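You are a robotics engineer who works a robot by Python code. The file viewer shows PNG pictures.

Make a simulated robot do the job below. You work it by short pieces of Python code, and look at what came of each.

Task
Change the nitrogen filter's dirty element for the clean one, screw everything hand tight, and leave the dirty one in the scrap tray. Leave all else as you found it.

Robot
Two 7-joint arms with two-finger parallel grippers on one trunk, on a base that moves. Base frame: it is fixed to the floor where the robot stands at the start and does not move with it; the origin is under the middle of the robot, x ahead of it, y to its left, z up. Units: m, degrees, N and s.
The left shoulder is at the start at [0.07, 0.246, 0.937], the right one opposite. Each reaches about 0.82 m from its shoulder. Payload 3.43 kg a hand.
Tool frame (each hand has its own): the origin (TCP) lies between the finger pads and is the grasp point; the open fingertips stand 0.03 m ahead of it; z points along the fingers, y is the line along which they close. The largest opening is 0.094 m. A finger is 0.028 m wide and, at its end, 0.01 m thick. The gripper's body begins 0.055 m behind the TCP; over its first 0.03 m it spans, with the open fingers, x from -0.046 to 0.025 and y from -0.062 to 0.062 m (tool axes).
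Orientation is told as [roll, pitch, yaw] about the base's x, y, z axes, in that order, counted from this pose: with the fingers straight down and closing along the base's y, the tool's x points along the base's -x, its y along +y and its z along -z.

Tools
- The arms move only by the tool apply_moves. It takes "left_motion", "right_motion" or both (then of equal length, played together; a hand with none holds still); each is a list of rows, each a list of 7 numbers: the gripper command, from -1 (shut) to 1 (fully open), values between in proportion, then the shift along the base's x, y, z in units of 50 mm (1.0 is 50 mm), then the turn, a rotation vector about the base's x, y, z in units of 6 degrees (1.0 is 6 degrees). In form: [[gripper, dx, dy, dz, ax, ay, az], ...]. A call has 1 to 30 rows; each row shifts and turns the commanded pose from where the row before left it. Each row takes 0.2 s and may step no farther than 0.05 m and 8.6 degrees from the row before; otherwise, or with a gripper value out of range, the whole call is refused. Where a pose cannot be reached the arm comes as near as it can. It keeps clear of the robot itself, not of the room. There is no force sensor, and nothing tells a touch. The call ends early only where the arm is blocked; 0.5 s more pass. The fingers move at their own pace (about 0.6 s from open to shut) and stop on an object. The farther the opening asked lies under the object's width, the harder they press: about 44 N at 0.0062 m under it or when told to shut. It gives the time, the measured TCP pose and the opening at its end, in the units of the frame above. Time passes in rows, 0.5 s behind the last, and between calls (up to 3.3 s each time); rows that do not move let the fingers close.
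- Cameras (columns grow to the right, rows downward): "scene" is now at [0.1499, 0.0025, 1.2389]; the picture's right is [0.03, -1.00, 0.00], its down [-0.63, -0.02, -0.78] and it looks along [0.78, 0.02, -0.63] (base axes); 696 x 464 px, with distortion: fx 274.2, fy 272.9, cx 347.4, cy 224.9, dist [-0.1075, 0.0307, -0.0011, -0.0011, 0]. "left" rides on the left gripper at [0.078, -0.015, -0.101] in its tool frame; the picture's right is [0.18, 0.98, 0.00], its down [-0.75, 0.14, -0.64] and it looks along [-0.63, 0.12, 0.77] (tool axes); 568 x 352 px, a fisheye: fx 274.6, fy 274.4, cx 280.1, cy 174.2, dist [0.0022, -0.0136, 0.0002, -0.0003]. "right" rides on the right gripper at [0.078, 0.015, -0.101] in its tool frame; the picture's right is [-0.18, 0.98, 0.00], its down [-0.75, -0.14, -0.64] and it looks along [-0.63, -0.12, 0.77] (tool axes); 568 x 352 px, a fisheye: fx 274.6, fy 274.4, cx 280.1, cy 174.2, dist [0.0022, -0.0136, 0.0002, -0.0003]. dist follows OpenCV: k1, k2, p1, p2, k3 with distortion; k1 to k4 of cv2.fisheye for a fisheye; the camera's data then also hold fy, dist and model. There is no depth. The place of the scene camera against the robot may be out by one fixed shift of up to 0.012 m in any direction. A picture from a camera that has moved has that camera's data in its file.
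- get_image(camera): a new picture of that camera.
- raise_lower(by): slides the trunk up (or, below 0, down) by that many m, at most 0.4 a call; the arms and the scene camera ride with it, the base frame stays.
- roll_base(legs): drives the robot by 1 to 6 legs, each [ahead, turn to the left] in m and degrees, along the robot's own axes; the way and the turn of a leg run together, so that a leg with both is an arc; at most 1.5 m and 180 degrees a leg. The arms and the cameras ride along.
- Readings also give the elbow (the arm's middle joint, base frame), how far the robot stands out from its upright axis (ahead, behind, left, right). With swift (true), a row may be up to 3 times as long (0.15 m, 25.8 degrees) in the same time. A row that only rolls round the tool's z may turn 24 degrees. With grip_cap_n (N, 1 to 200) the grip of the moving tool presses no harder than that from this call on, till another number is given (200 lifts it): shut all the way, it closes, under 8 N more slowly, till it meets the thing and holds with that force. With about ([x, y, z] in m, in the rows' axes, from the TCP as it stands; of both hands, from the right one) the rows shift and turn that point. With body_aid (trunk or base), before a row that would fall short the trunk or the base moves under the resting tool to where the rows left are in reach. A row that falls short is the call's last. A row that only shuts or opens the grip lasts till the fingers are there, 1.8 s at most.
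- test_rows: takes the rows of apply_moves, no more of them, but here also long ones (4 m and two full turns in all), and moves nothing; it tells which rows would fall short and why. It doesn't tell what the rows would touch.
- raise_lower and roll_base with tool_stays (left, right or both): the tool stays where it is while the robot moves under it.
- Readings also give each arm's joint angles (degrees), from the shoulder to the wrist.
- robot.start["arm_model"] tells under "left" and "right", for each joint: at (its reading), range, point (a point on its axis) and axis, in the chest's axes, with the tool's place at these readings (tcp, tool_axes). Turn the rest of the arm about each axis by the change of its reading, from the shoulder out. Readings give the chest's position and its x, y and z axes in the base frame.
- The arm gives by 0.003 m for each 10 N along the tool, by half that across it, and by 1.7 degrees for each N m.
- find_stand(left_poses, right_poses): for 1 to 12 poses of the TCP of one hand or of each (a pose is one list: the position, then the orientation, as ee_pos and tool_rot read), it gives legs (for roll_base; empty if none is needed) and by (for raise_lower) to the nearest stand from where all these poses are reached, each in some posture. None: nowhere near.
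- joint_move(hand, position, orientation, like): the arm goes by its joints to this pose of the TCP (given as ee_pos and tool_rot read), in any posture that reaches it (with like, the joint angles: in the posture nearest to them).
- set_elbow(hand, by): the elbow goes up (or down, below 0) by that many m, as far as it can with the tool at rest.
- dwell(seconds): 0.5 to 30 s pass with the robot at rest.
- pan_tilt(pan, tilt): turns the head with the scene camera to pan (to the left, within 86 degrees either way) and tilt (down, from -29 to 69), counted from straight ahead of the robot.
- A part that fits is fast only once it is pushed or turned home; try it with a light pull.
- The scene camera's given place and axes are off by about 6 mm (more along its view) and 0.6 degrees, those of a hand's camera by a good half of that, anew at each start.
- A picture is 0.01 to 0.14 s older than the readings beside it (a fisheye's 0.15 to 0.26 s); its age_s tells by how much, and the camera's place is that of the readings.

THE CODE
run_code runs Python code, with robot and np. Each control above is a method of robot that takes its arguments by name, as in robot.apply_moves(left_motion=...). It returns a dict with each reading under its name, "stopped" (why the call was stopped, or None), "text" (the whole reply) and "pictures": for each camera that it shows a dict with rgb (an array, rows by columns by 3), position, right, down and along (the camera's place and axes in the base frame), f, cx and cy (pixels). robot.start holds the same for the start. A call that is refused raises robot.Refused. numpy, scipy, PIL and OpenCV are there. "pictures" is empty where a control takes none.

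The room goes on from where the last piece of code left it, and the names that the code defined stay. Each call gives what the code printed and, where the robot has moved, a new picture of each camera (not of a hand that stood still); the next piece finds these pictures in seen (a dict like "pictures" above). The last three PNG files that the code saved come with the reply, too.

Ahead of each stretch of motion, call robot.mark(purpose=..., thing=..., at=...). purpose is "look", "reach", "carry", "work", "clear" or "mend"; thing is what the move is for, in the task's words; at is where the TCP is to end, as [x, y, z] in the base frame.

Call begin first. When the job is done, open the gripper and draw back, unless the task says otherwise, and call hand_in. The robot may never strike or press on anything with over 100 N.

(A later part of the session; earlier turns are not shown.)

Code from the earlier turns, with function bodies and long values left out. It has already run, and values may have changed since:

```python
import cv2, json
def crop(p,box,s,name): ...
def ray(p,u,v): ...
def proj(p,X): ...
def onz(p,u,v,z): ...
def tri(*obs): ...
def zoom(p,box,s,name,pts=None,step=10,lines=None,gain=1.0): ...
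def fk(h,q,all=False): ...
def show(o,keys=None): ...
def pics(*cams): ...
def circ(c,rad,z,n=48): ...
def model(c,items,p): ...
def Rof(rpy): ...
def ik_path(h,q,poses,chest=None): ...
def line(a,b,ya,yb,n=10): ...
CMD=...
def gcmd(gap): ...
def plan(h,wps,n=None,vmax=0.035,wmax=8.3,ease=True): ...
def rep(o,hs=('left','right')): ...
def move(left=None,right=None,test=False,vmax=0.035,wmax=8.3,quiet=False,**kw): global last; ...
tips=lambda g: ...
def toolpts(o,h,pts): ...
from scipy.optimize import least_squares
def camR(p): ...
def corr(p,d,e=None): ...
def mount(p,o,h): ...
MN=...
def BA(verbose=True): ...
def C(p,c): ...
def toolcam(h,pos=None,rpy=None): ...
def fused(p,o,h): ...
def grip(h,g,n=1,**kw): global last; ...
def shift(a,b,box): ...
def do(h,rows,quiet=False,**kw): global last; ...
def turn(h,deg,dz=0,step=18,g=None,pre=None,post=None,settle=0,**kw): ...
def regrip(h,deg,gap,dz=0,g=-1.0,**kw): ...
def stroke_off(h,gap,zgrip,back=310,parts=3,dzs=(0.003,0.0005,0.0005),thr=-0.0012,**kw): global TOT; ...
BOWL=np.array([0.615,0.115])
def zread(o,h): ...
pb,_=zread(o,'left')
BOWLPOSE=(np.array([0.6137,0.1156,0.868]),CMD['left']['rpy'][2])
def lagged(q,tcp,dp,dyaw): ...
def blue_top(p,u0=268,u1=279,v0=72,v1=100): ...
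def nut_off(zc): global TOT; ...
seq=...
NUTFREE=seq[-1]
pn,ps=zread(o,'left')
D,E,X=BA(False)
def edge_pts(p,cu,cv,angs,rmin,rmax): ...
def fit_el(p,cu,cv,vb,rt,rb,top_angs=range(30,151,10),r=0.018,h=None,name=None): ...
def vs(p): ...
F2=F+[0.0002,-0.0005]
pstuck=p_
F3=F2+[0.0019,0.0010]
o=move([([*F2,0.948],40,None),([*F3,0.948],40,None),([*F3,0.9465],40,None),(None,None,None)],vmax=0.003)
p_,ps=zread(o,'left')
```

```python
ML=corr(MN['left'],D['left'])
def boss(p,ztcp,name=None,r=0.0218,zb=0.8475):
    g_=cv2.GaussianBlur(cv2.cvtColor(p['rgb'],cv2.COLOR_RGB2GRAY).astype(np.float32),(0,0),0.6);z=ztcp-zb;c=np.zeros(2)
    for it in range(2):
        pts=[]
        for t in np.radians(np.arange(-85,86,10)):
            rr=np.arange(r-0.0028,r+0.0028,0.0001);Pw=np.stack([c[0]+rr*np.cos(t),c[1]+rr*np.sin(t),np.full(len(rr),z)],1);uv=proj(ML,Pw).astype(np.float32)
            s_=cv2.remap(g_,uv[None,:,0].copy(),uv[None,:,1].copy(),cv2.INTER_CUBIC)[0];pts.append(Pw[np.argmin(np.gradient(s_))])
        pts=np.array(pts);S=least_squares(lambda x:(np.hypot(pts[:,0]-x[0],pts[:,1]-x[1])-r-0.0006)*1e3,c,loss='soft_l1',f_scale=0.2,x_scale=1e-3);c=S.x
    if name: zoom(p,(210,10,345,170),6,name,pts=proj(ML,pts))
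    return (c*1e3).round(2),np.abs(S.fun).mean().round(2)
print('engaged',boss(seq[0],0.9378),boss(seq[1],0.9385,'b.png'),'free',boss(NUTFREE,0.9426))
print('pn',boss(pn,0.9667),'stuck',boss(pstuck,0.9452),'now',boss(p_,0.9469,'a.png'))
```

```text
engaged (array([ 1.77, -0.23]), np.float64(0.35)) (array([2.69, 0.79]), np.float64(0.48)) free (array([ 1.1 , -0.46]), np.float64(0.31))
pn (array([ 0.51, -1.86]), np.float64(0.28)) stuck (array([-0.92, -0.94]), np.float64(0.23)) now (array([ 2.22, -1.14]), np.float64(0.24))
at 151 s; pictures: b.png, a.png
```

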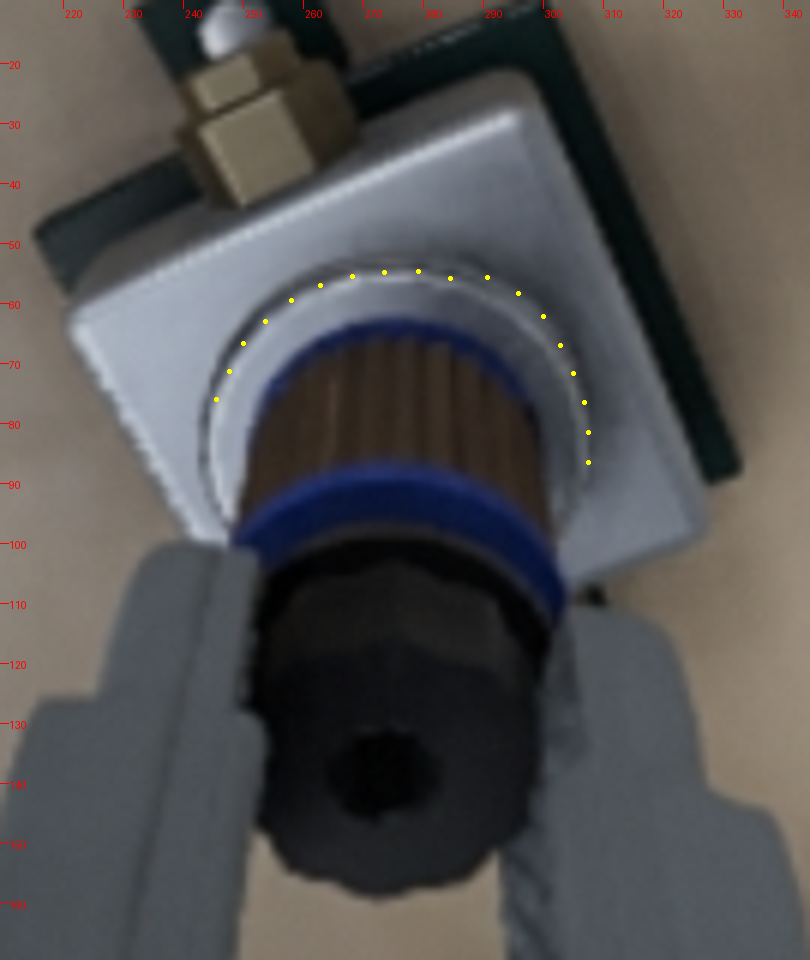

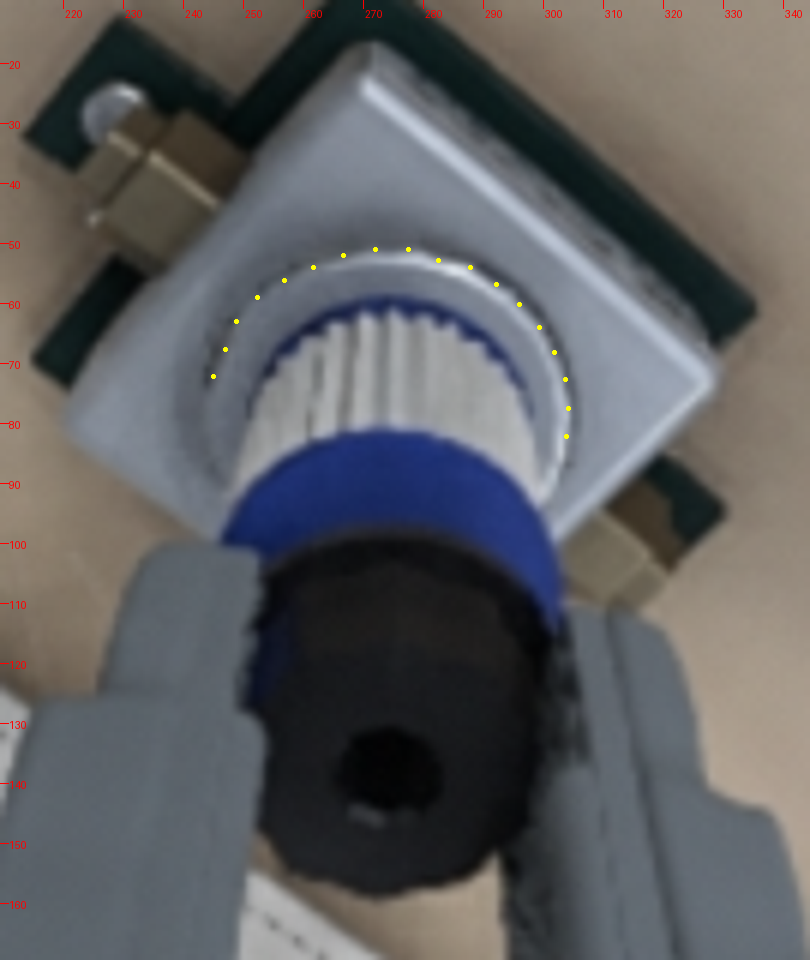

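```python
F4=F3+[-0.0002,-0.0010]
robot.mark(purpose='work',thing='nitrogen filter nut',at=[*F4,0.939])
o=move([([*F4,0.9458],40,None),([*F4,0.9415],40,None),(None,None,None)],vmax=0.002)
p_,ps=zread(o,'left');print(blue_top(p_),shift(NUTFREE,p_,(215,20,335,85)),boss(p_,ps[2],'a.png'))
if ps[2]<0.9432:
    o=move([([*F4,0.9368],40,None),(None,None,None)],vmax=0.003)
    p_,ps=zread(o,'left');print(blue_top(p_),boss(p_,ps[2],'b.png'))
```

```text
left t 151.9 pos [0.672, -0.0246, 0.9419] err mm [-1.9  1.7  0.4] rot [0.1, -0.3, 39.7] err [ 0.1 -0.3 -0.3] gap 0.0254 q [147, 6, 57, 88, -2, -94, 126]
  fused [ 0.6724 -0.0243  0.9422] err mm [-1.5  2.   0.7] [ 0.12 -0.23 39.74]
84.85269709543569 (array([ 0.1 , -0.59]), np.float32(15.06)) (array([ 1.55, -0.19]), np.float64(0.27))
left t 152.6 pos [0.6727, -0.0255, 0.9393] err mm [-1.2  0.8  2.5] rot [0.0, -0.3, 39.7] err [ 0.  -0.3 -0.3] gap 0.0254 q [147, 6, 57, 88, -3, -94, 126]
  fused [ 0.6733 -0.0248  0.939 ] err mm [-0.6  1.5  2.2] [ 2.000e-02 -2.100e-01  3.968e+01]
86.6294466403162 (array([ 1.83, -0.38]), np.float64(0.27))
at 153 s; pictures: scene, left, a.png, b.png
```

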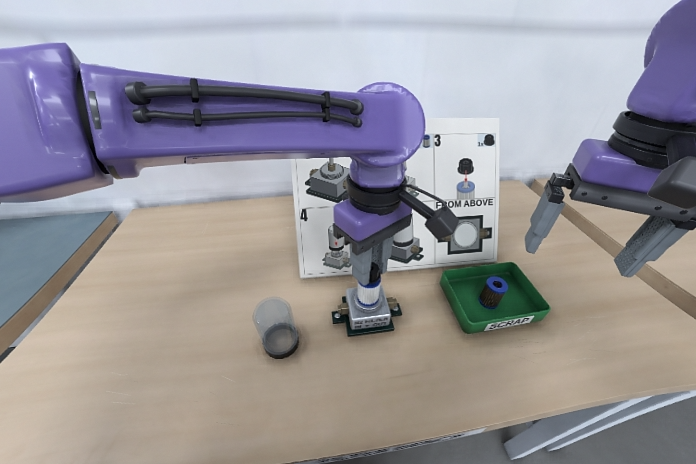

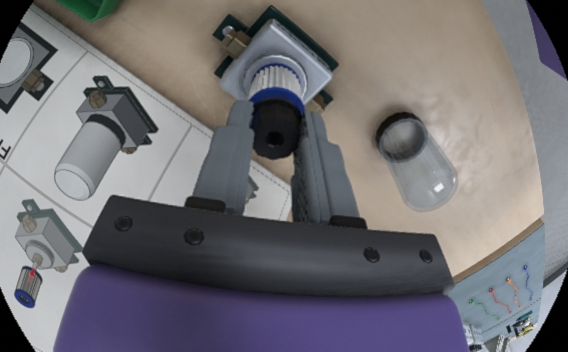

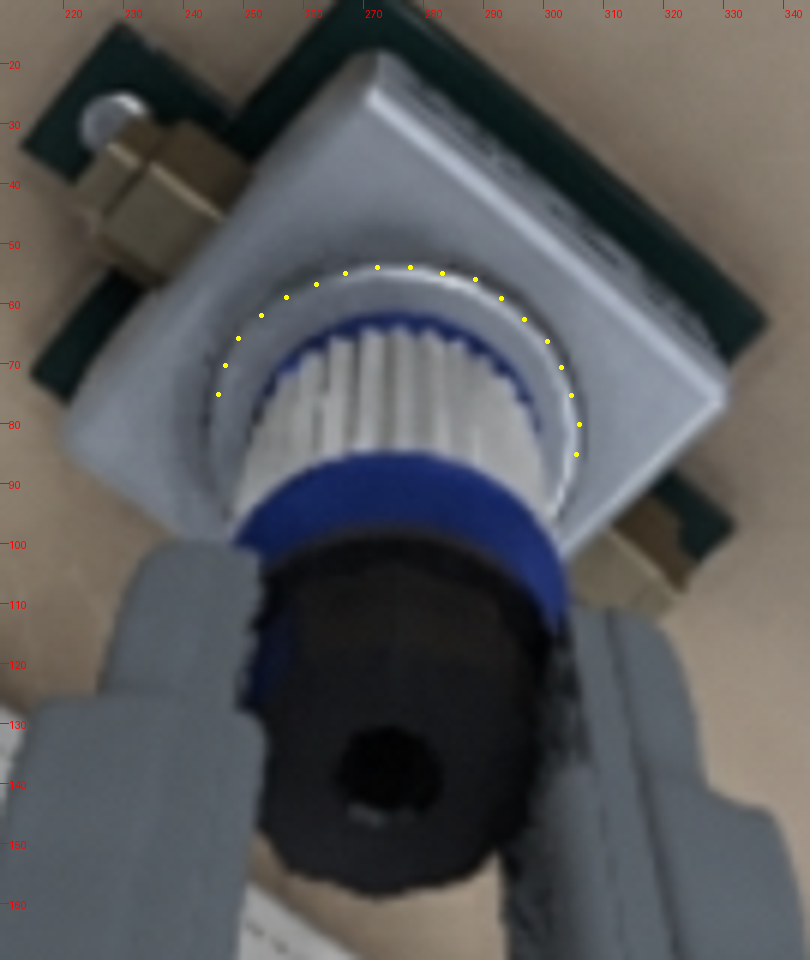

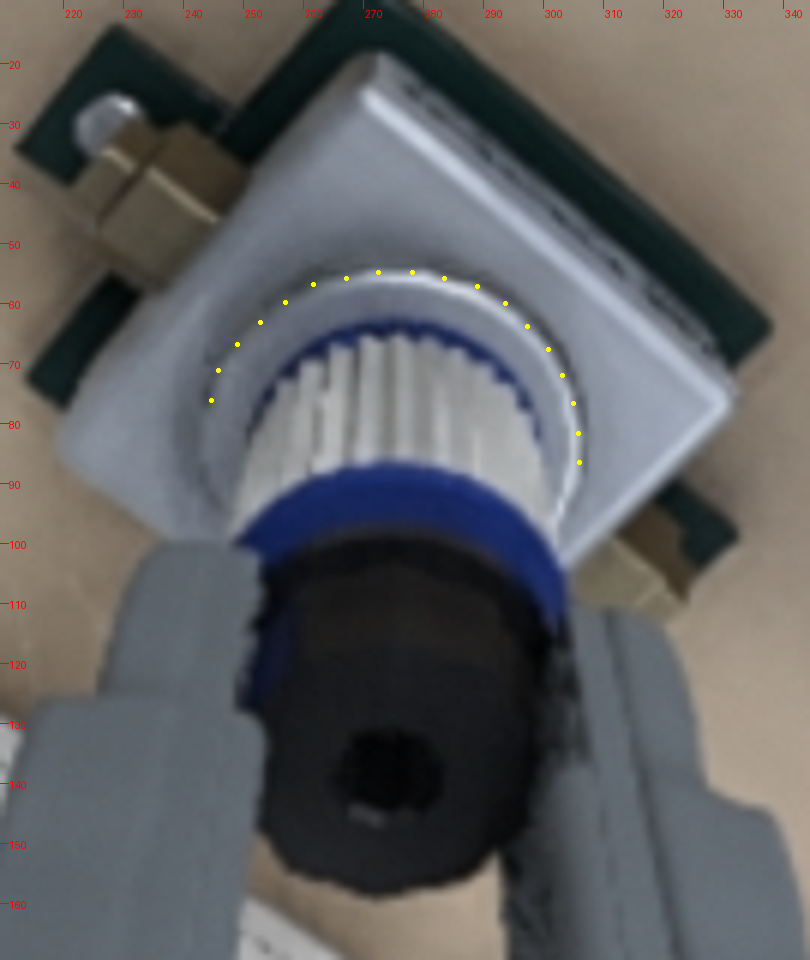

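```python
F5=np.array([0.6726,-0.0260])
o=move([([*F5,0.9368],32,None)],quiet=True)
o=turn('left',-302,settle=1);TOTN=310
p_,ps=zread(o,'left');b0=blue_top(p_);z0=ps[2];print(b0)
o=move([([*F5,0.9415],None,None),(None,None,None)],vmax=0.005)
p2_,ps=zread(o,'left');print(blue_top(p2_),'rise',ps[2]-z0)
zoom(np.hstack([q['rgb'][40:190,210:340] for q in (p_,p2_)]),(0,0,260,150),5,'a.png',gain=1.6,step=1000)
```

```text
left t 157.4 pos [0.6735, -0.0265, 0.9383] err mm [ 0.9 -0.5  1.5] rot [0.0, -0.3, 89.9] err [ 0.  -0.3 -0.1] gap 0.0254 q [103, 12, 107, 88, -22, -142, -134]
  fused [ 0.6732 -0.0254  0.9381] err mm [0.6 0.6 1.3] [-4.000e-02 -3.200e-01  8.992e+01]
88.53172588832487
left t 157.9 pos [0.6736, -0.0266, 0.9383] err mm [ 1.  -0.6 -3.2] rot [0.1, -0.4, 89.8] err [ 0.1 -0.4 -0.2] gap 0.0254 q [103, 12, 107, 88, -22, -142, -134]
  fused [ 0.6733 -0.0255  0.9382] err mm [ 0.7  0.5 -3.3] [ 4.000e-02 -3.900e-01  8.986e+01]
88.41626794258373 rise 2.936642929540767e-05
at 158 s; pictures: scene, left, a.png
```

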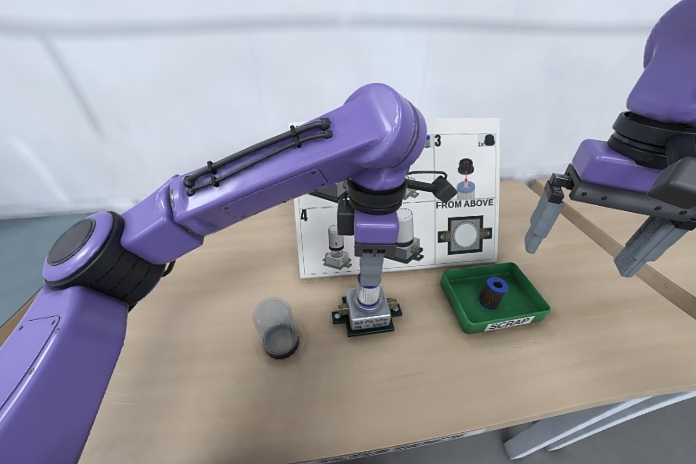

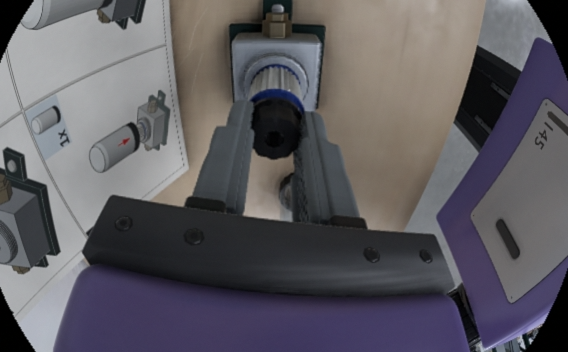

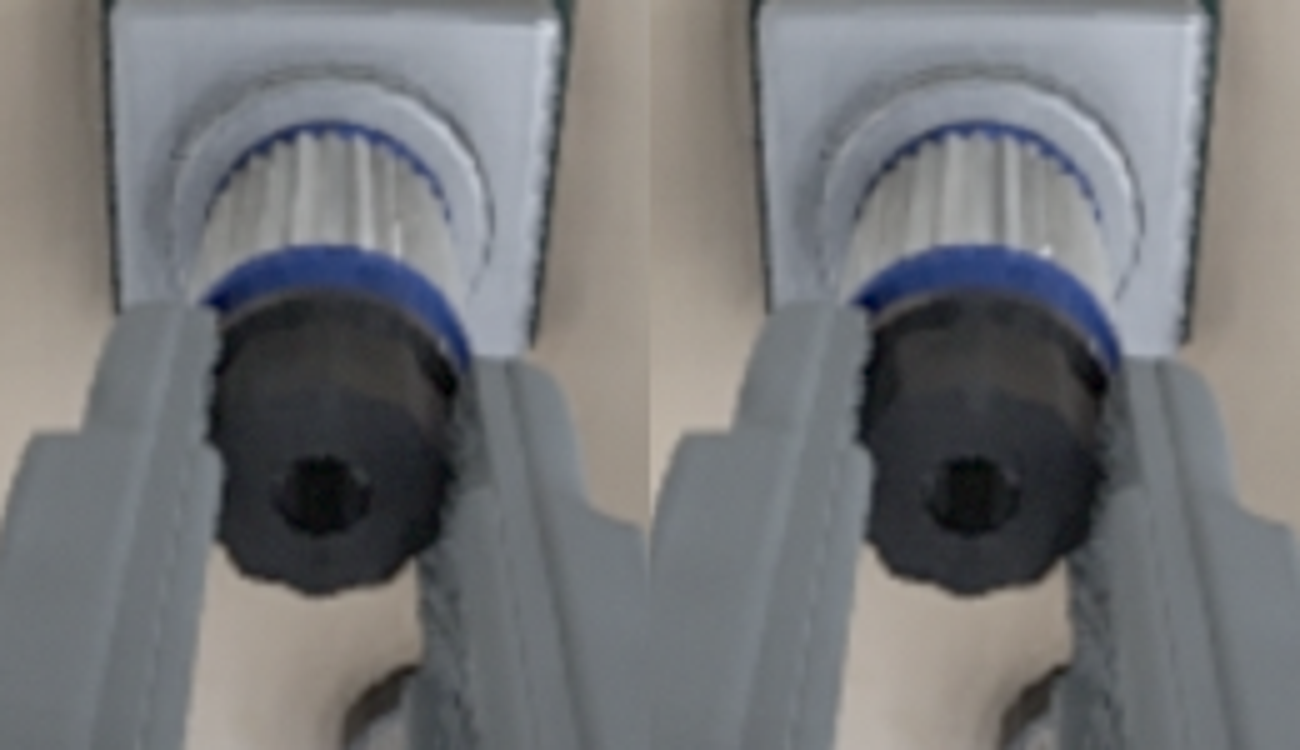

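```python
def lag(o,h='left'): return ((o[h+'_tool_rot'][2]-CMD[h]['rpy'][2]+180)%360-180)
sq=[]
for k in range(3):
    o=regrip('left',310,0.040,dz=0.9386-0.00086*k-CMD['left']['p'][2])
    if o['left_finger_gap']>0.027 or o['stopped']: print('check grip');break
    sq.append(pics('left')['left'])
    o=turn('left',-310,dz=-0.001);TOTN+=310
    p_,ps=zread(o,'left');sq.append(p_);print(TOTN,'lag',round(lag(o),2),blue_top(p_))
    if lag(o)>0.5 or o['stopped']: break
zoom(np.hstack([q['rgb'][40:190,210:340] for q in sq]),(0,0,130*len(sq),150),2.4,'a.png',gain=1.6,step=1000)
```

```text
left t 162.3 pos [0.6725, -0.0265, 0.939] err mm [-0.1 -0.5  0.4] rot [-0.2, 0.0, 39.8] err [-0.2  0.  -0.2] gap 0.0253 q [160, -6, 41, 89, 16, -86, 109]
left t 166.6 pos [0.6722, -0.0262, 0.9365] err mm [-0.4 -0.2 -1.1] rot [0.0, -0.2, 89.6] err [ 0.  -0.2 -0.4] gap 0.0253 q [103, 12, 107, 88, -22, -142, -134]
  fused [ 0.6719 -0.0258  0.9364] err mm [-0.7  0.2 -1.2] [ 4.000e-02 -1.600e-01  8.965e+01]
620 lag -0.4 90.95760233918129
left t 170.9 pos [0.672, -0.0259, 0.9368] err mm [-0.6  0.1 -0.9] rot [0.0, 0.0, 39.8] err [ 0.   0.  -0.2] gap 0.0253 q [160, -5, 42, 88, 15, -87, 109]
left t 175.2 pos [0.673, -0.0267, 0.9368] err mm [ 0.4 -0.7  0.1] rot [0.1, 0.0, 89.7] err [ 0.1  0.  -0.3] gap 0.0253 q [102, 12, 108, 88, -22, -143, -133]
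  fused [ 0.6725 -0.026   0.9369] err mm [-0.1 -0.   0.2] [ 9.000e-02 -6.000e-02  8.967e+01]
930 lag -0.3 91.38502673796792
left t 179.5 pos [0.6731, -0.0264, 0.937] err mm [ 0.5 -0.4  0.1] rot [-0.1, -0.3, 39.8] err [-0.1 -0.3 -0.2] gap 0.0256 q [160, -5, 42, 89, 15, -87, 110]
left t 183.8 pos [0.6723, -0.0269, 0.9363] err mm [-0.3 -0.9  0.4] rot [0.0, -0.2, 89.8] err [ 0.  -0.2 -0.2] gap 0.0256 q [102, 12, 107, 89, -22, -142, -134]
  fused [ 0.6727 -0.0259  0.9356] err mm [ 0.1  0.1 -0.2] [ 3.000e-02 -2.400e-01  8.987e+01]
1240 lag -0.2 91.04768041237114
at 184 s; pictures: scene, a.png
```

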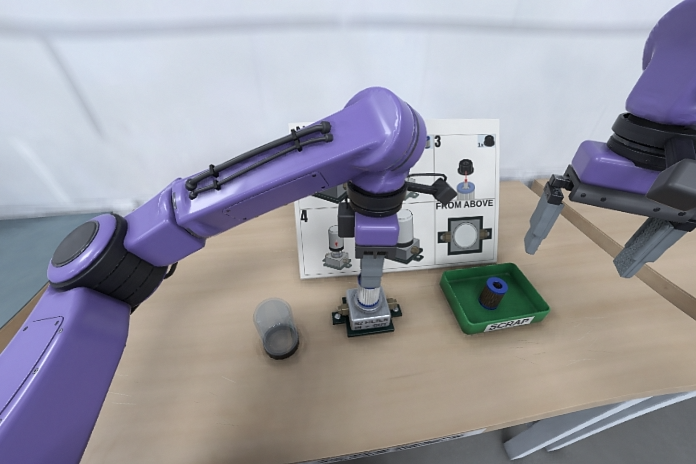

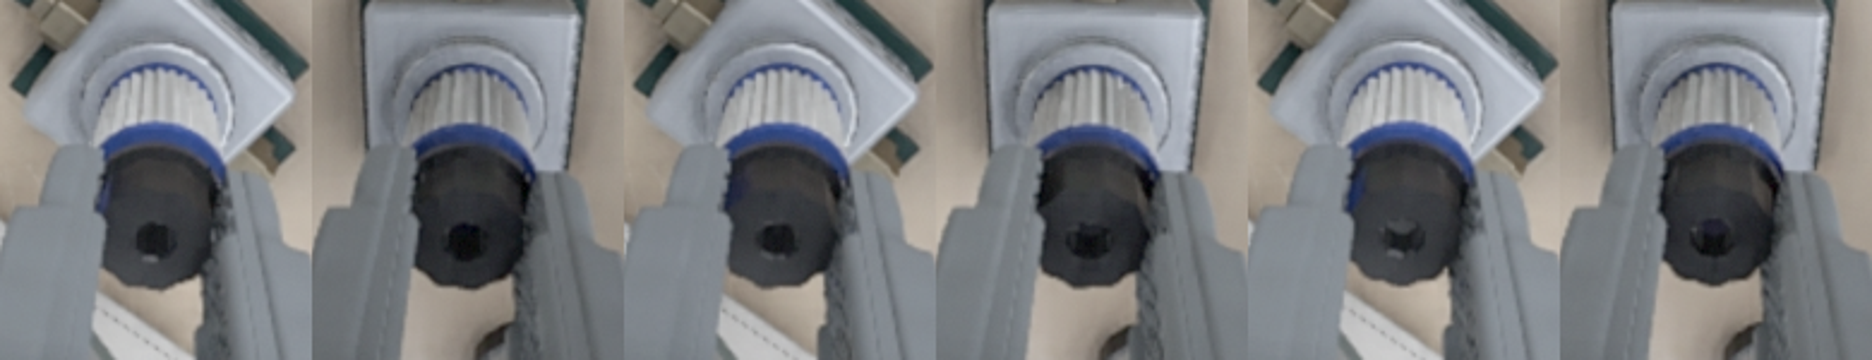

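```python
o=regrip('left',310,0.040,dz=0.9359-CMD['left']['p'][2])
sq=[pics('left')['left']]
if o['left_finger_gap']<0.027:
    o=turn('left',-150,dz=-0.0008);TOTN+=150;print(TOTN,'lag',round(lag(o),2))
    while lag(o)<0.12 and CMD['left']['rpy'][2]>-275 and not o['stopped']:
        o=turn('left',-16,quiet=True);TOTN+=16;print(TOTN,'lag',round(lag(o),2),o['left_finger_gap'],o['left_ee_pos'][2])
    sq.append(pics('left')['left'])
zoom(np.hstack([q['rgb'][40:190,210:340] for q in sq]),(0,0,130*len(sq),150),5,'a.png',gain=1.6,step=1000)
```

```text
left t 188.1 pos [0.672, -0.0273, 0.9366] err mm [-0.6 -1.3  0.7] rot [0.1, 0.1, 40.0] err [0.1 0.1 0. ] gap 0.0254 q [160, -6, 42, 89, 15, -86, 109]
left t 190.6 pos [0.6724, -0.0268, 0.9361] err mm [-0.2 -0.8  1. ] rot [0.0, 0.0, -110.2] err [ 0.   0.  -0.2] gap 0.0254 q [130, 13, 76, 89, -17, -107, -6]
1390 lag -0.2
1406 lag 0.0 0.0254 0.936
1422 lag 0.1 0.0254 0.936
1438 lag 0.3 0.0254 0.9359
at 193 s; pictures: scene, left, a.png
```

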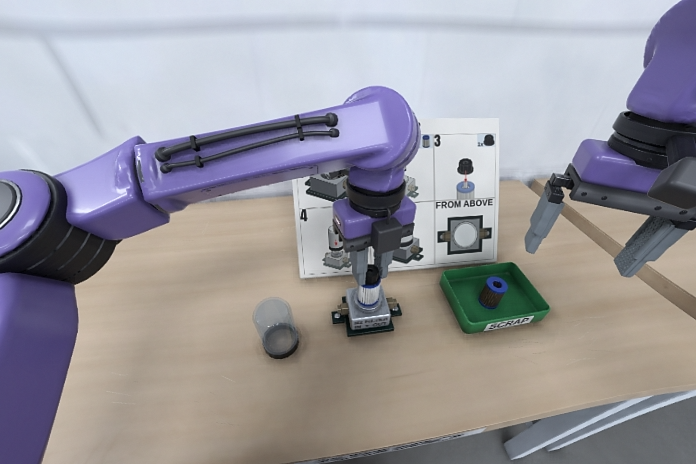

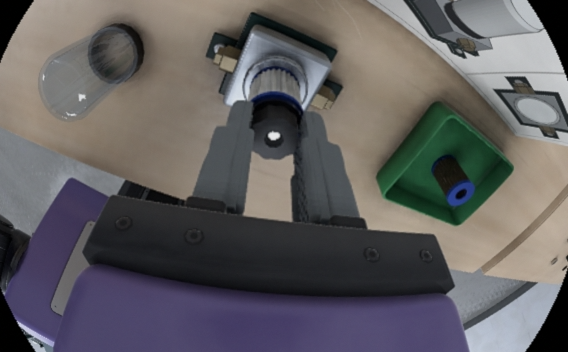

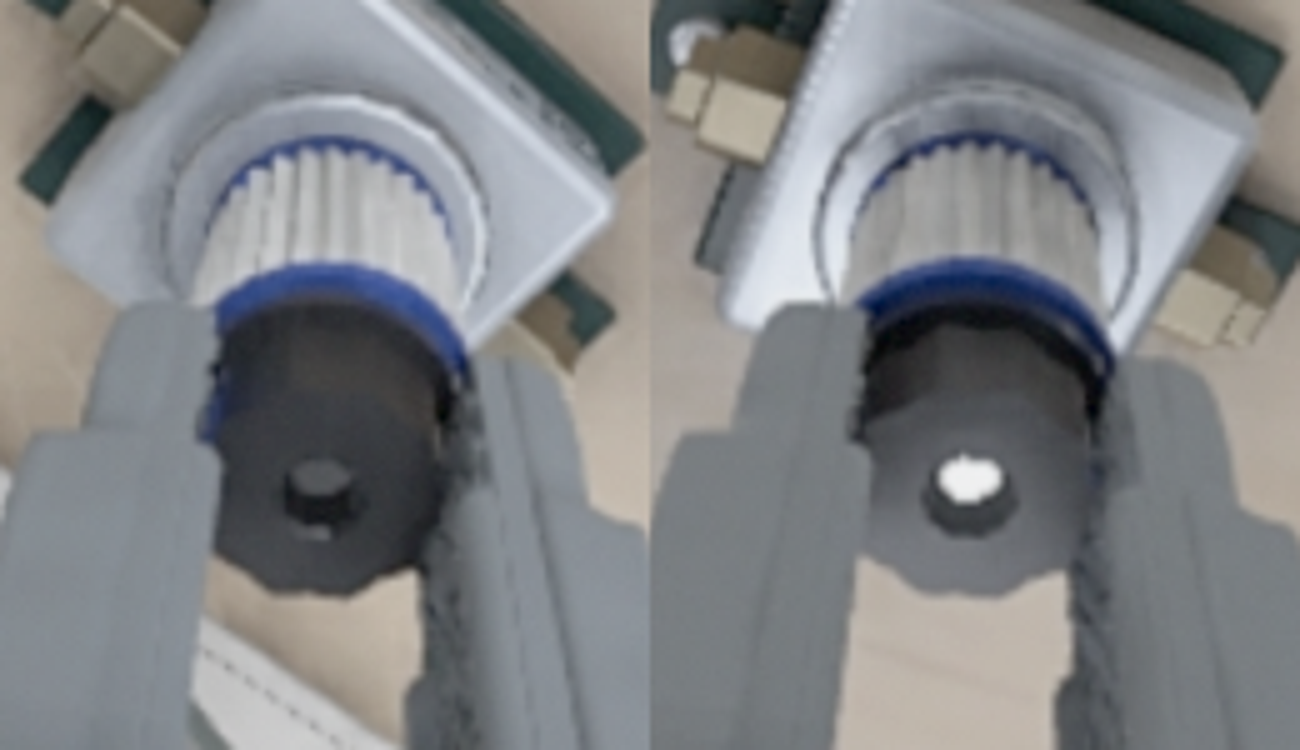

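```python
sq=[sq[-1]]
for i in range(3):
    o=turn('left',-4,quiet=True);TOTN+=4;print(TOTN,'lag',round(lag(o),2),o['left_finger_gap'],o['left_ee_pos'][2],o['stopped'])
    sq.append(pics('left')['left'])
    if lag(o)>0.75 or o['stopped']: break
zoom(np.hstack([q['rgb'][80:170,235:315] for q in sq]),(0,0,80*len(sq),90),5,'a.png',gain=1.6,step=1000)
```

```text
1442 lag 0.5 0.0254 0.9359 None
1446 lag 0.4 0.0254 0.9359 None
1450 lag 0.6 0.0254 0.9359 None
at 195 s; pictures: scene, left, a.png
```

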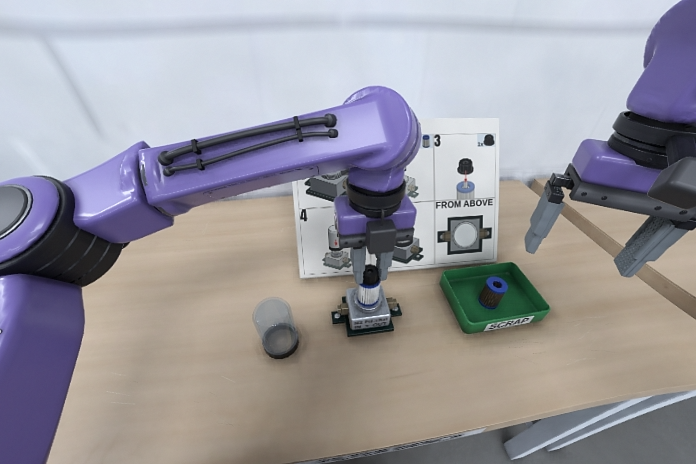

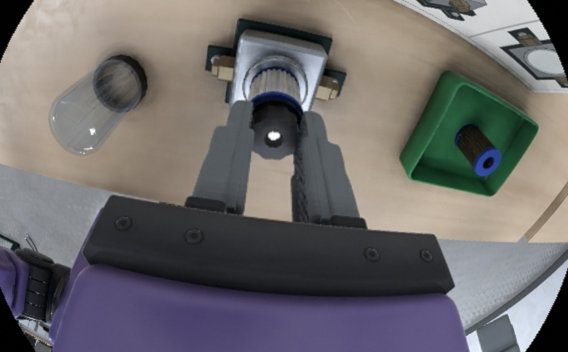

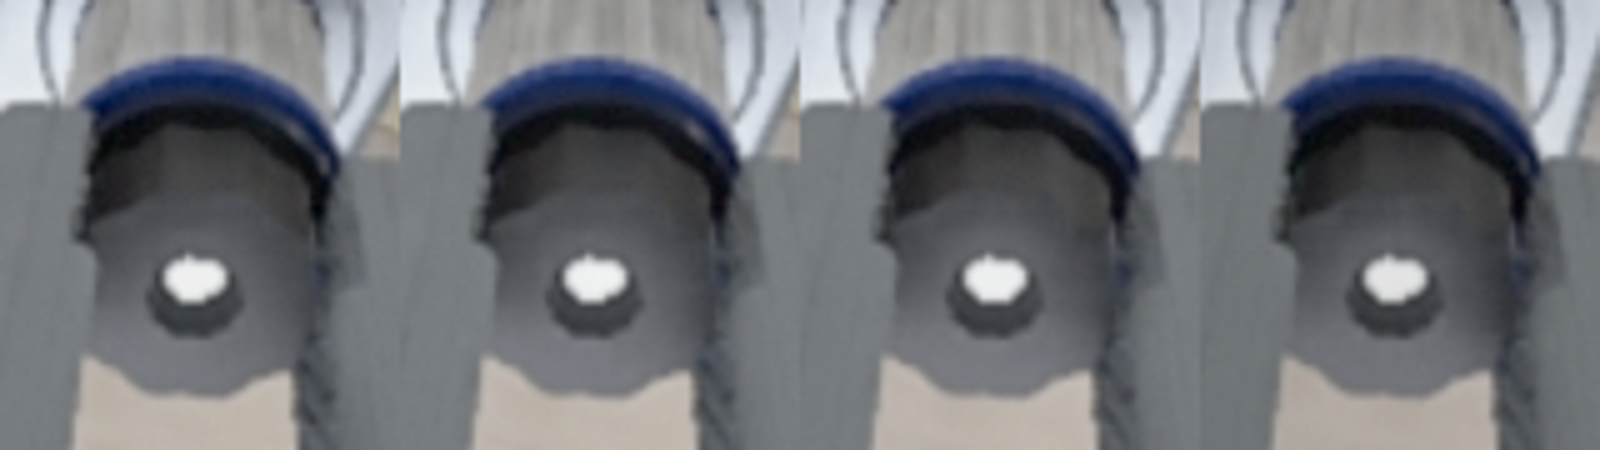

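```python
sq=[sq[-1]]
for i in range(2):
    o=turn('left',-5,quiet=True);TOTN+=5;p_,ps=zread(o,'left');print(TOTN,'lag',round(lag(o),2),o['left_finger_gap'],o['stopped'])
    sq.append(p_)
    if lag(o)>0.85 or o['stopped']: break
zoom(np.hstack([q['rgb'][80:170,235:315] for q in sq]),(0,0,80*len(sq),90),5,'a.png',gain=1.6,step=1000)
qq=C(fused(p_,o,'left')[0],'left')
zoom(p_,(10,30,150,170),6,'b.png',lines=model(BOWLPOSE[0],[(0.0295,0.801),(0.0295,0.811),(0.028,0.888)],qq),gain=1.3)
```

```text
fused [ 0.6726 -0.0264  0.9357] err mm [ 0.  -0.4  0.6] [ 1.0000e-02 -0.0000e+00 -1.7396e+02]
1455 lag 1.0 0.0254 None
at 196 s; pictures: scene, left, a.png, b.png
```

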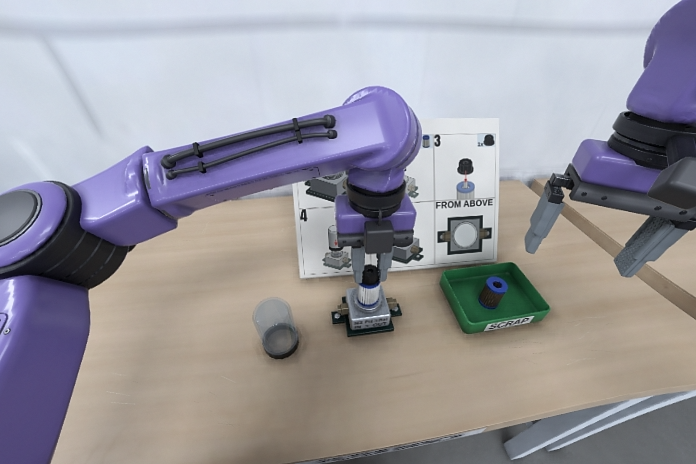

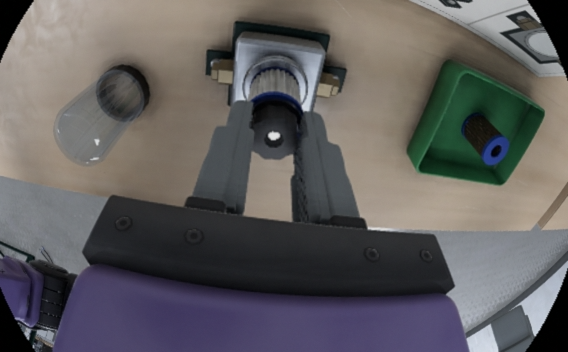

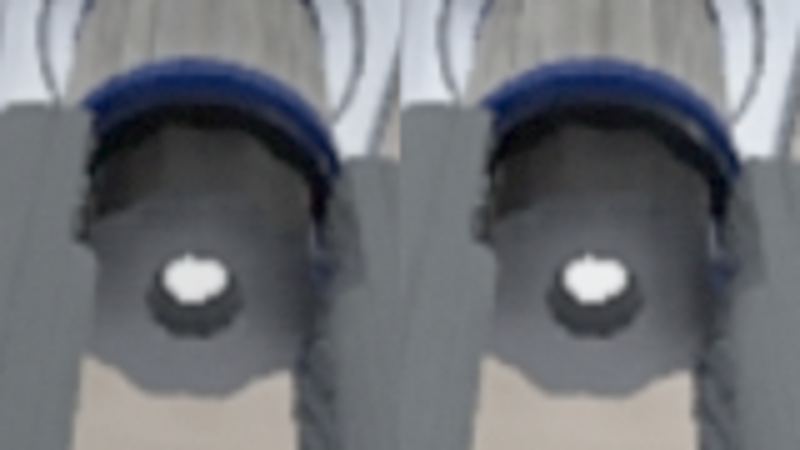

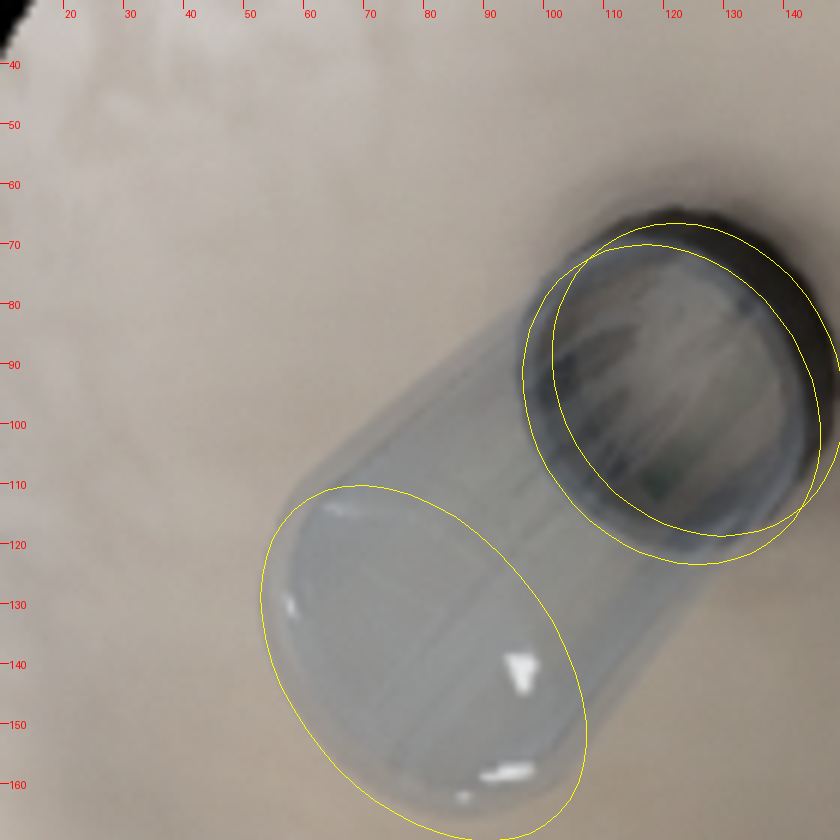

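```python
robot.mark(purpose='clear',thing='nitrogen filter nut',at=[*F5,0.96])
o=grip('left',gcmd(0.045))
robot.mark(purpose='reach',thing='nitrogen filter bowl',at=[*BOWL,0.868])
BW=np.array([0.6145,0.1155])
W=[([*F5,0.958],-170,gcmd(0.055)),([0.662,0.0,0.965],-160,gcmd(0.07)),([0.62,0.102,0.955],-115,gcmd(0.08)),([*BW,0.935],-100,None),([*BW,0.90],-90,None),([*BW,0.874],-90,gcmd(0.074)),([*BW,0.869],-90,None),(None,None,None)]
rows=plan('left',W,vmax=0.025)[0];t_=robot.test_rows(left_motion=rows)['text'];print(len(rows),t_)
if 'every' in t_:
    o=move(W,vmax=0.025)
    pw,ps=zread(o,'left')
    zoom(pw,(190,30,370,240),4.5,'a.png',gain=1.4);zoom(pb,(190,30,370,240),4.5,'b.png',gain=1.4)
    zoom(pics('right')['right'],(440,0,560,75),9,'c.png',gain=1.3)
```

```text
left t 196.5 pos [0.6728, -0.0249, 0.9352] err mm [0.2 1.1 0.1] rot [0.0, 0.0, -175.2] err [ 0.   0.  -0.2] gap 0.0454 q [115, 14, 93, 89, -23, -123, -55]
17 every row is in reach
left t 200.2 pos [0.6134, 0.1155, 0.8686] err mm [-1.1  0.  -0.4] rot [0.2, -0.2, -90.0] err [ 0.2 -0.2  0. ] gap 0.0745 q [135, 44, 67, 124, -28, -98, 11]
  fused [0.6143 0.1166 0.8686] err mm [-0.2  1.1 -0.4] [  0.21  -0.21 -89.99]
at 200 s; pictures: scene, left, a.png, b.png, c.png
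```

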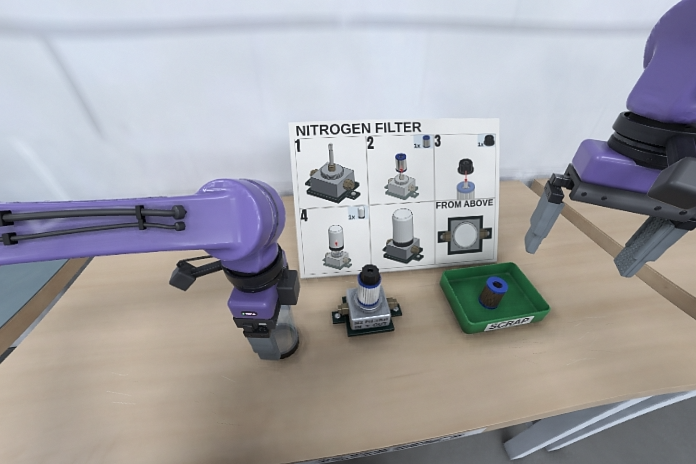

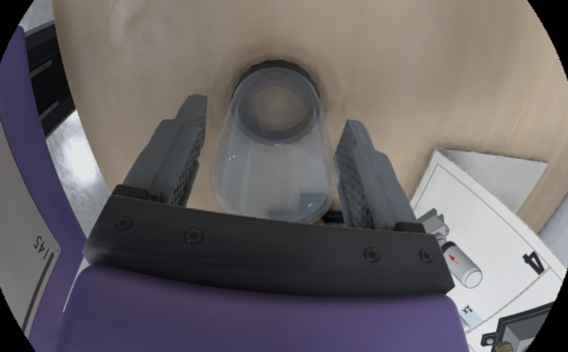

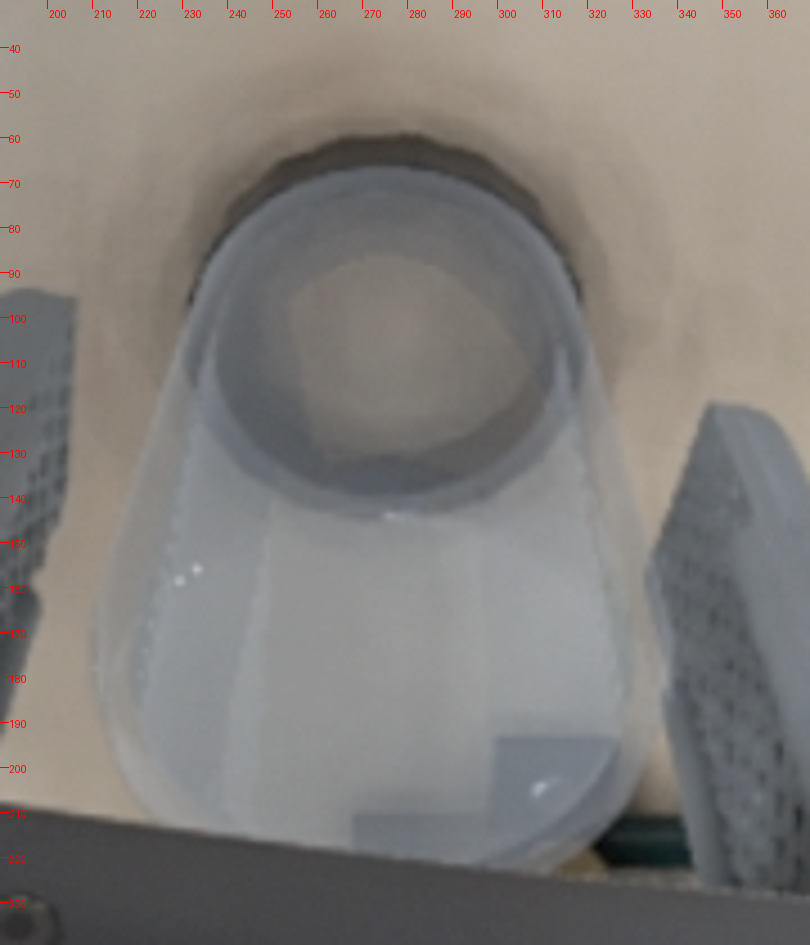

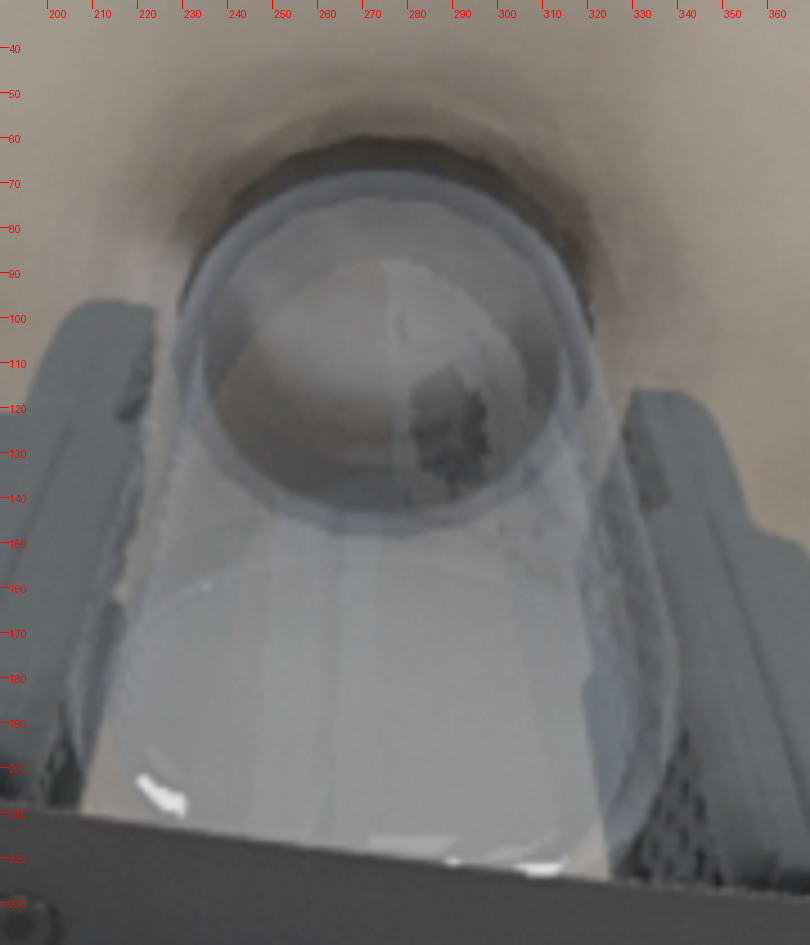

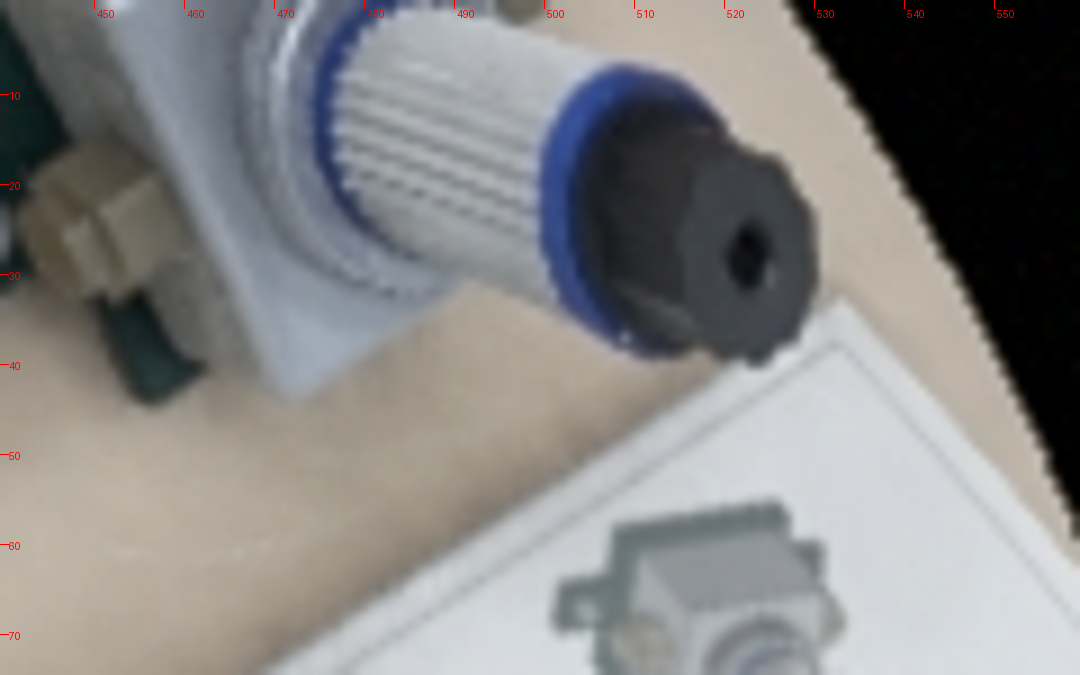

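```python
def ext(x,y,z,r):
    uv=proj(ML,circ([x,y],r,z,360));return np.array([uv[:,1].min(),uv[:,1].max(),uv[:,0].min(),uv[:,0].max()])
zoom(pw,(220,50,330,155),8,'a.png',gain=1.5);zoom(pb,(220,50,330,155),8,'b.png',gain=1.5)
ob_b=np.array([67,148.5,228,321.5]);ob_w=np.array([66.3,144.7,230,319.5])
for r_ in (0.028,0.0285,0.029):
    for nm,ob in(('held',ob_b),('now',ob_w)):
        S=least_squares(lambda x:ext(*x,r_)-ob,[0,0,0.057],x_scale=1e-3,diff_step=None);print(r_,nm,(S.x*1e3).round(1),S.fun.round(1))
```

```text
0.028 held [ 0.9  0.1 48.1] [-0.4  0.4  0.3 -0.3]
0.028 now [-1.   0.4 55.5] [-0.3  0.4  0.3 -0.3]
0.0285 held [-0.4  0.3 50.8] [-0.4  0.4  0.3 -0.3]
0.0285 now [-2.4  0.6 58.3] [-0.3  0.4  0.3 -0.3]
0.029 held [-1.7  0.5 53.4] [-0.4  0.4  0.3 -0.3]
0.029 now [-3.7  0.8 61.1] [-0.3  0.4  0.3 -0.3]
at 200 s; pictures: a.png, b.png
```

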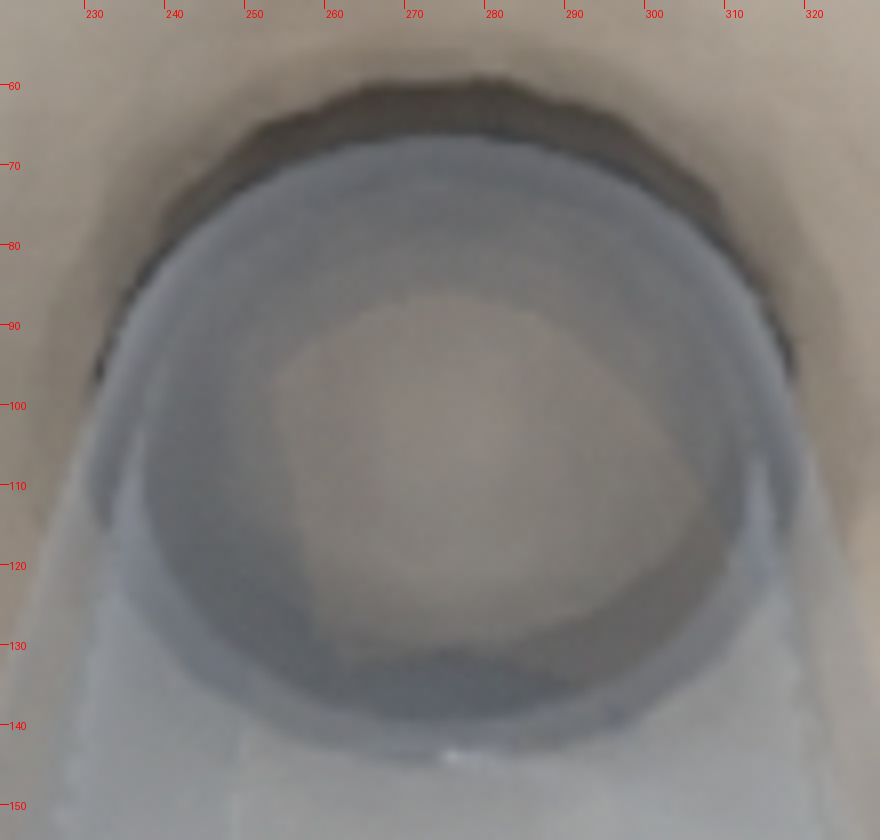

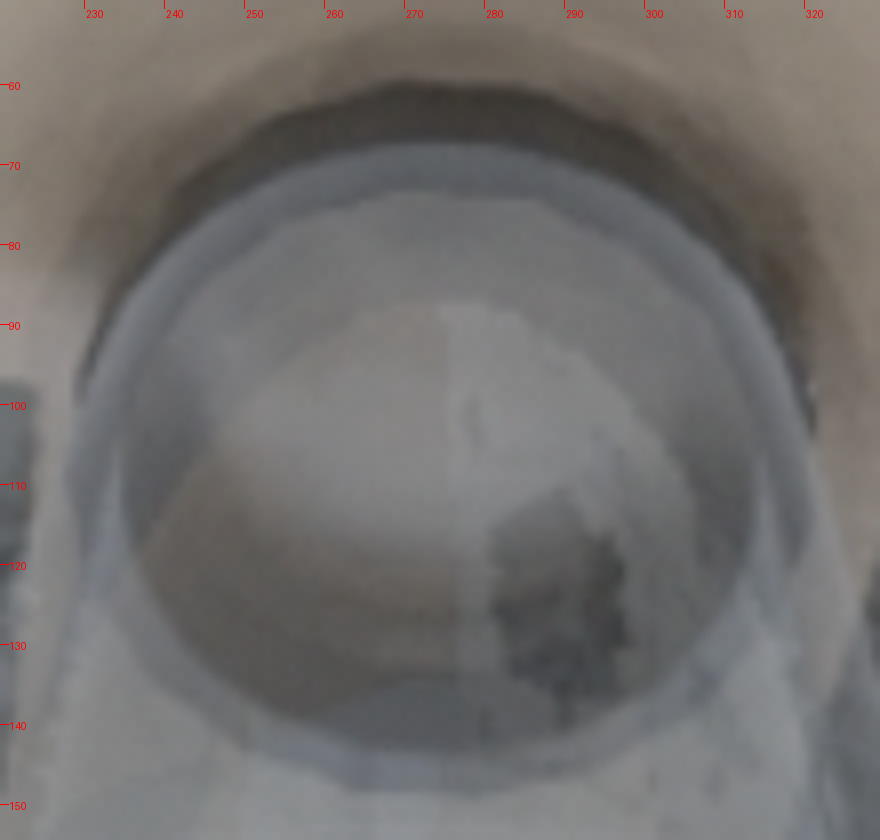

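```python
BW2=BW+[0.0003,-0.002]
o=move([([*BW2,0.8616],-90,gcmd(0.068)),(None,None,None)],vmax=0.005)
o=grip('left',-1.0)
pw2,ps=zread(o,'left')
print(shift(pb,pw2,(235,52,315,82)),shift(pb,pw2,(240,130,310,158)))
zoom(pw2,(220,50,330,155),8,'a.png',gain=1.5)
```

```text
left t 201.1 pos [0.6143, 0.1143, 0.8611] err mm [-0.5  0.8 -0.5] rot [0.1, -0.1, -90.0] err [ 0.1 -0.1  0. ] gap 0.0683 q [133, 43, 68, 124, -30, -98, 12]
left t 202.4 pos [0.6144, 0.1141, 0.861] err mm [-0.4  0.6 -0.6] rot [0.1, -0.1, -90.0] err [ 0.1 -0.1  0. ] gap 0.0555 q [133, 43, 68, 124, -30, -98, 12]
  fused [0.6144 0.1143 0.8616] err mm [-0.4  0.8 -0. ] [  0.13  -0.14 -90.02]
(array([-0.12,  0.87]), np.float32(4.97)) (array([0.27, 1.64]), np.float32(8.32))
at 202 s; pictures: scene, left, a.png
```

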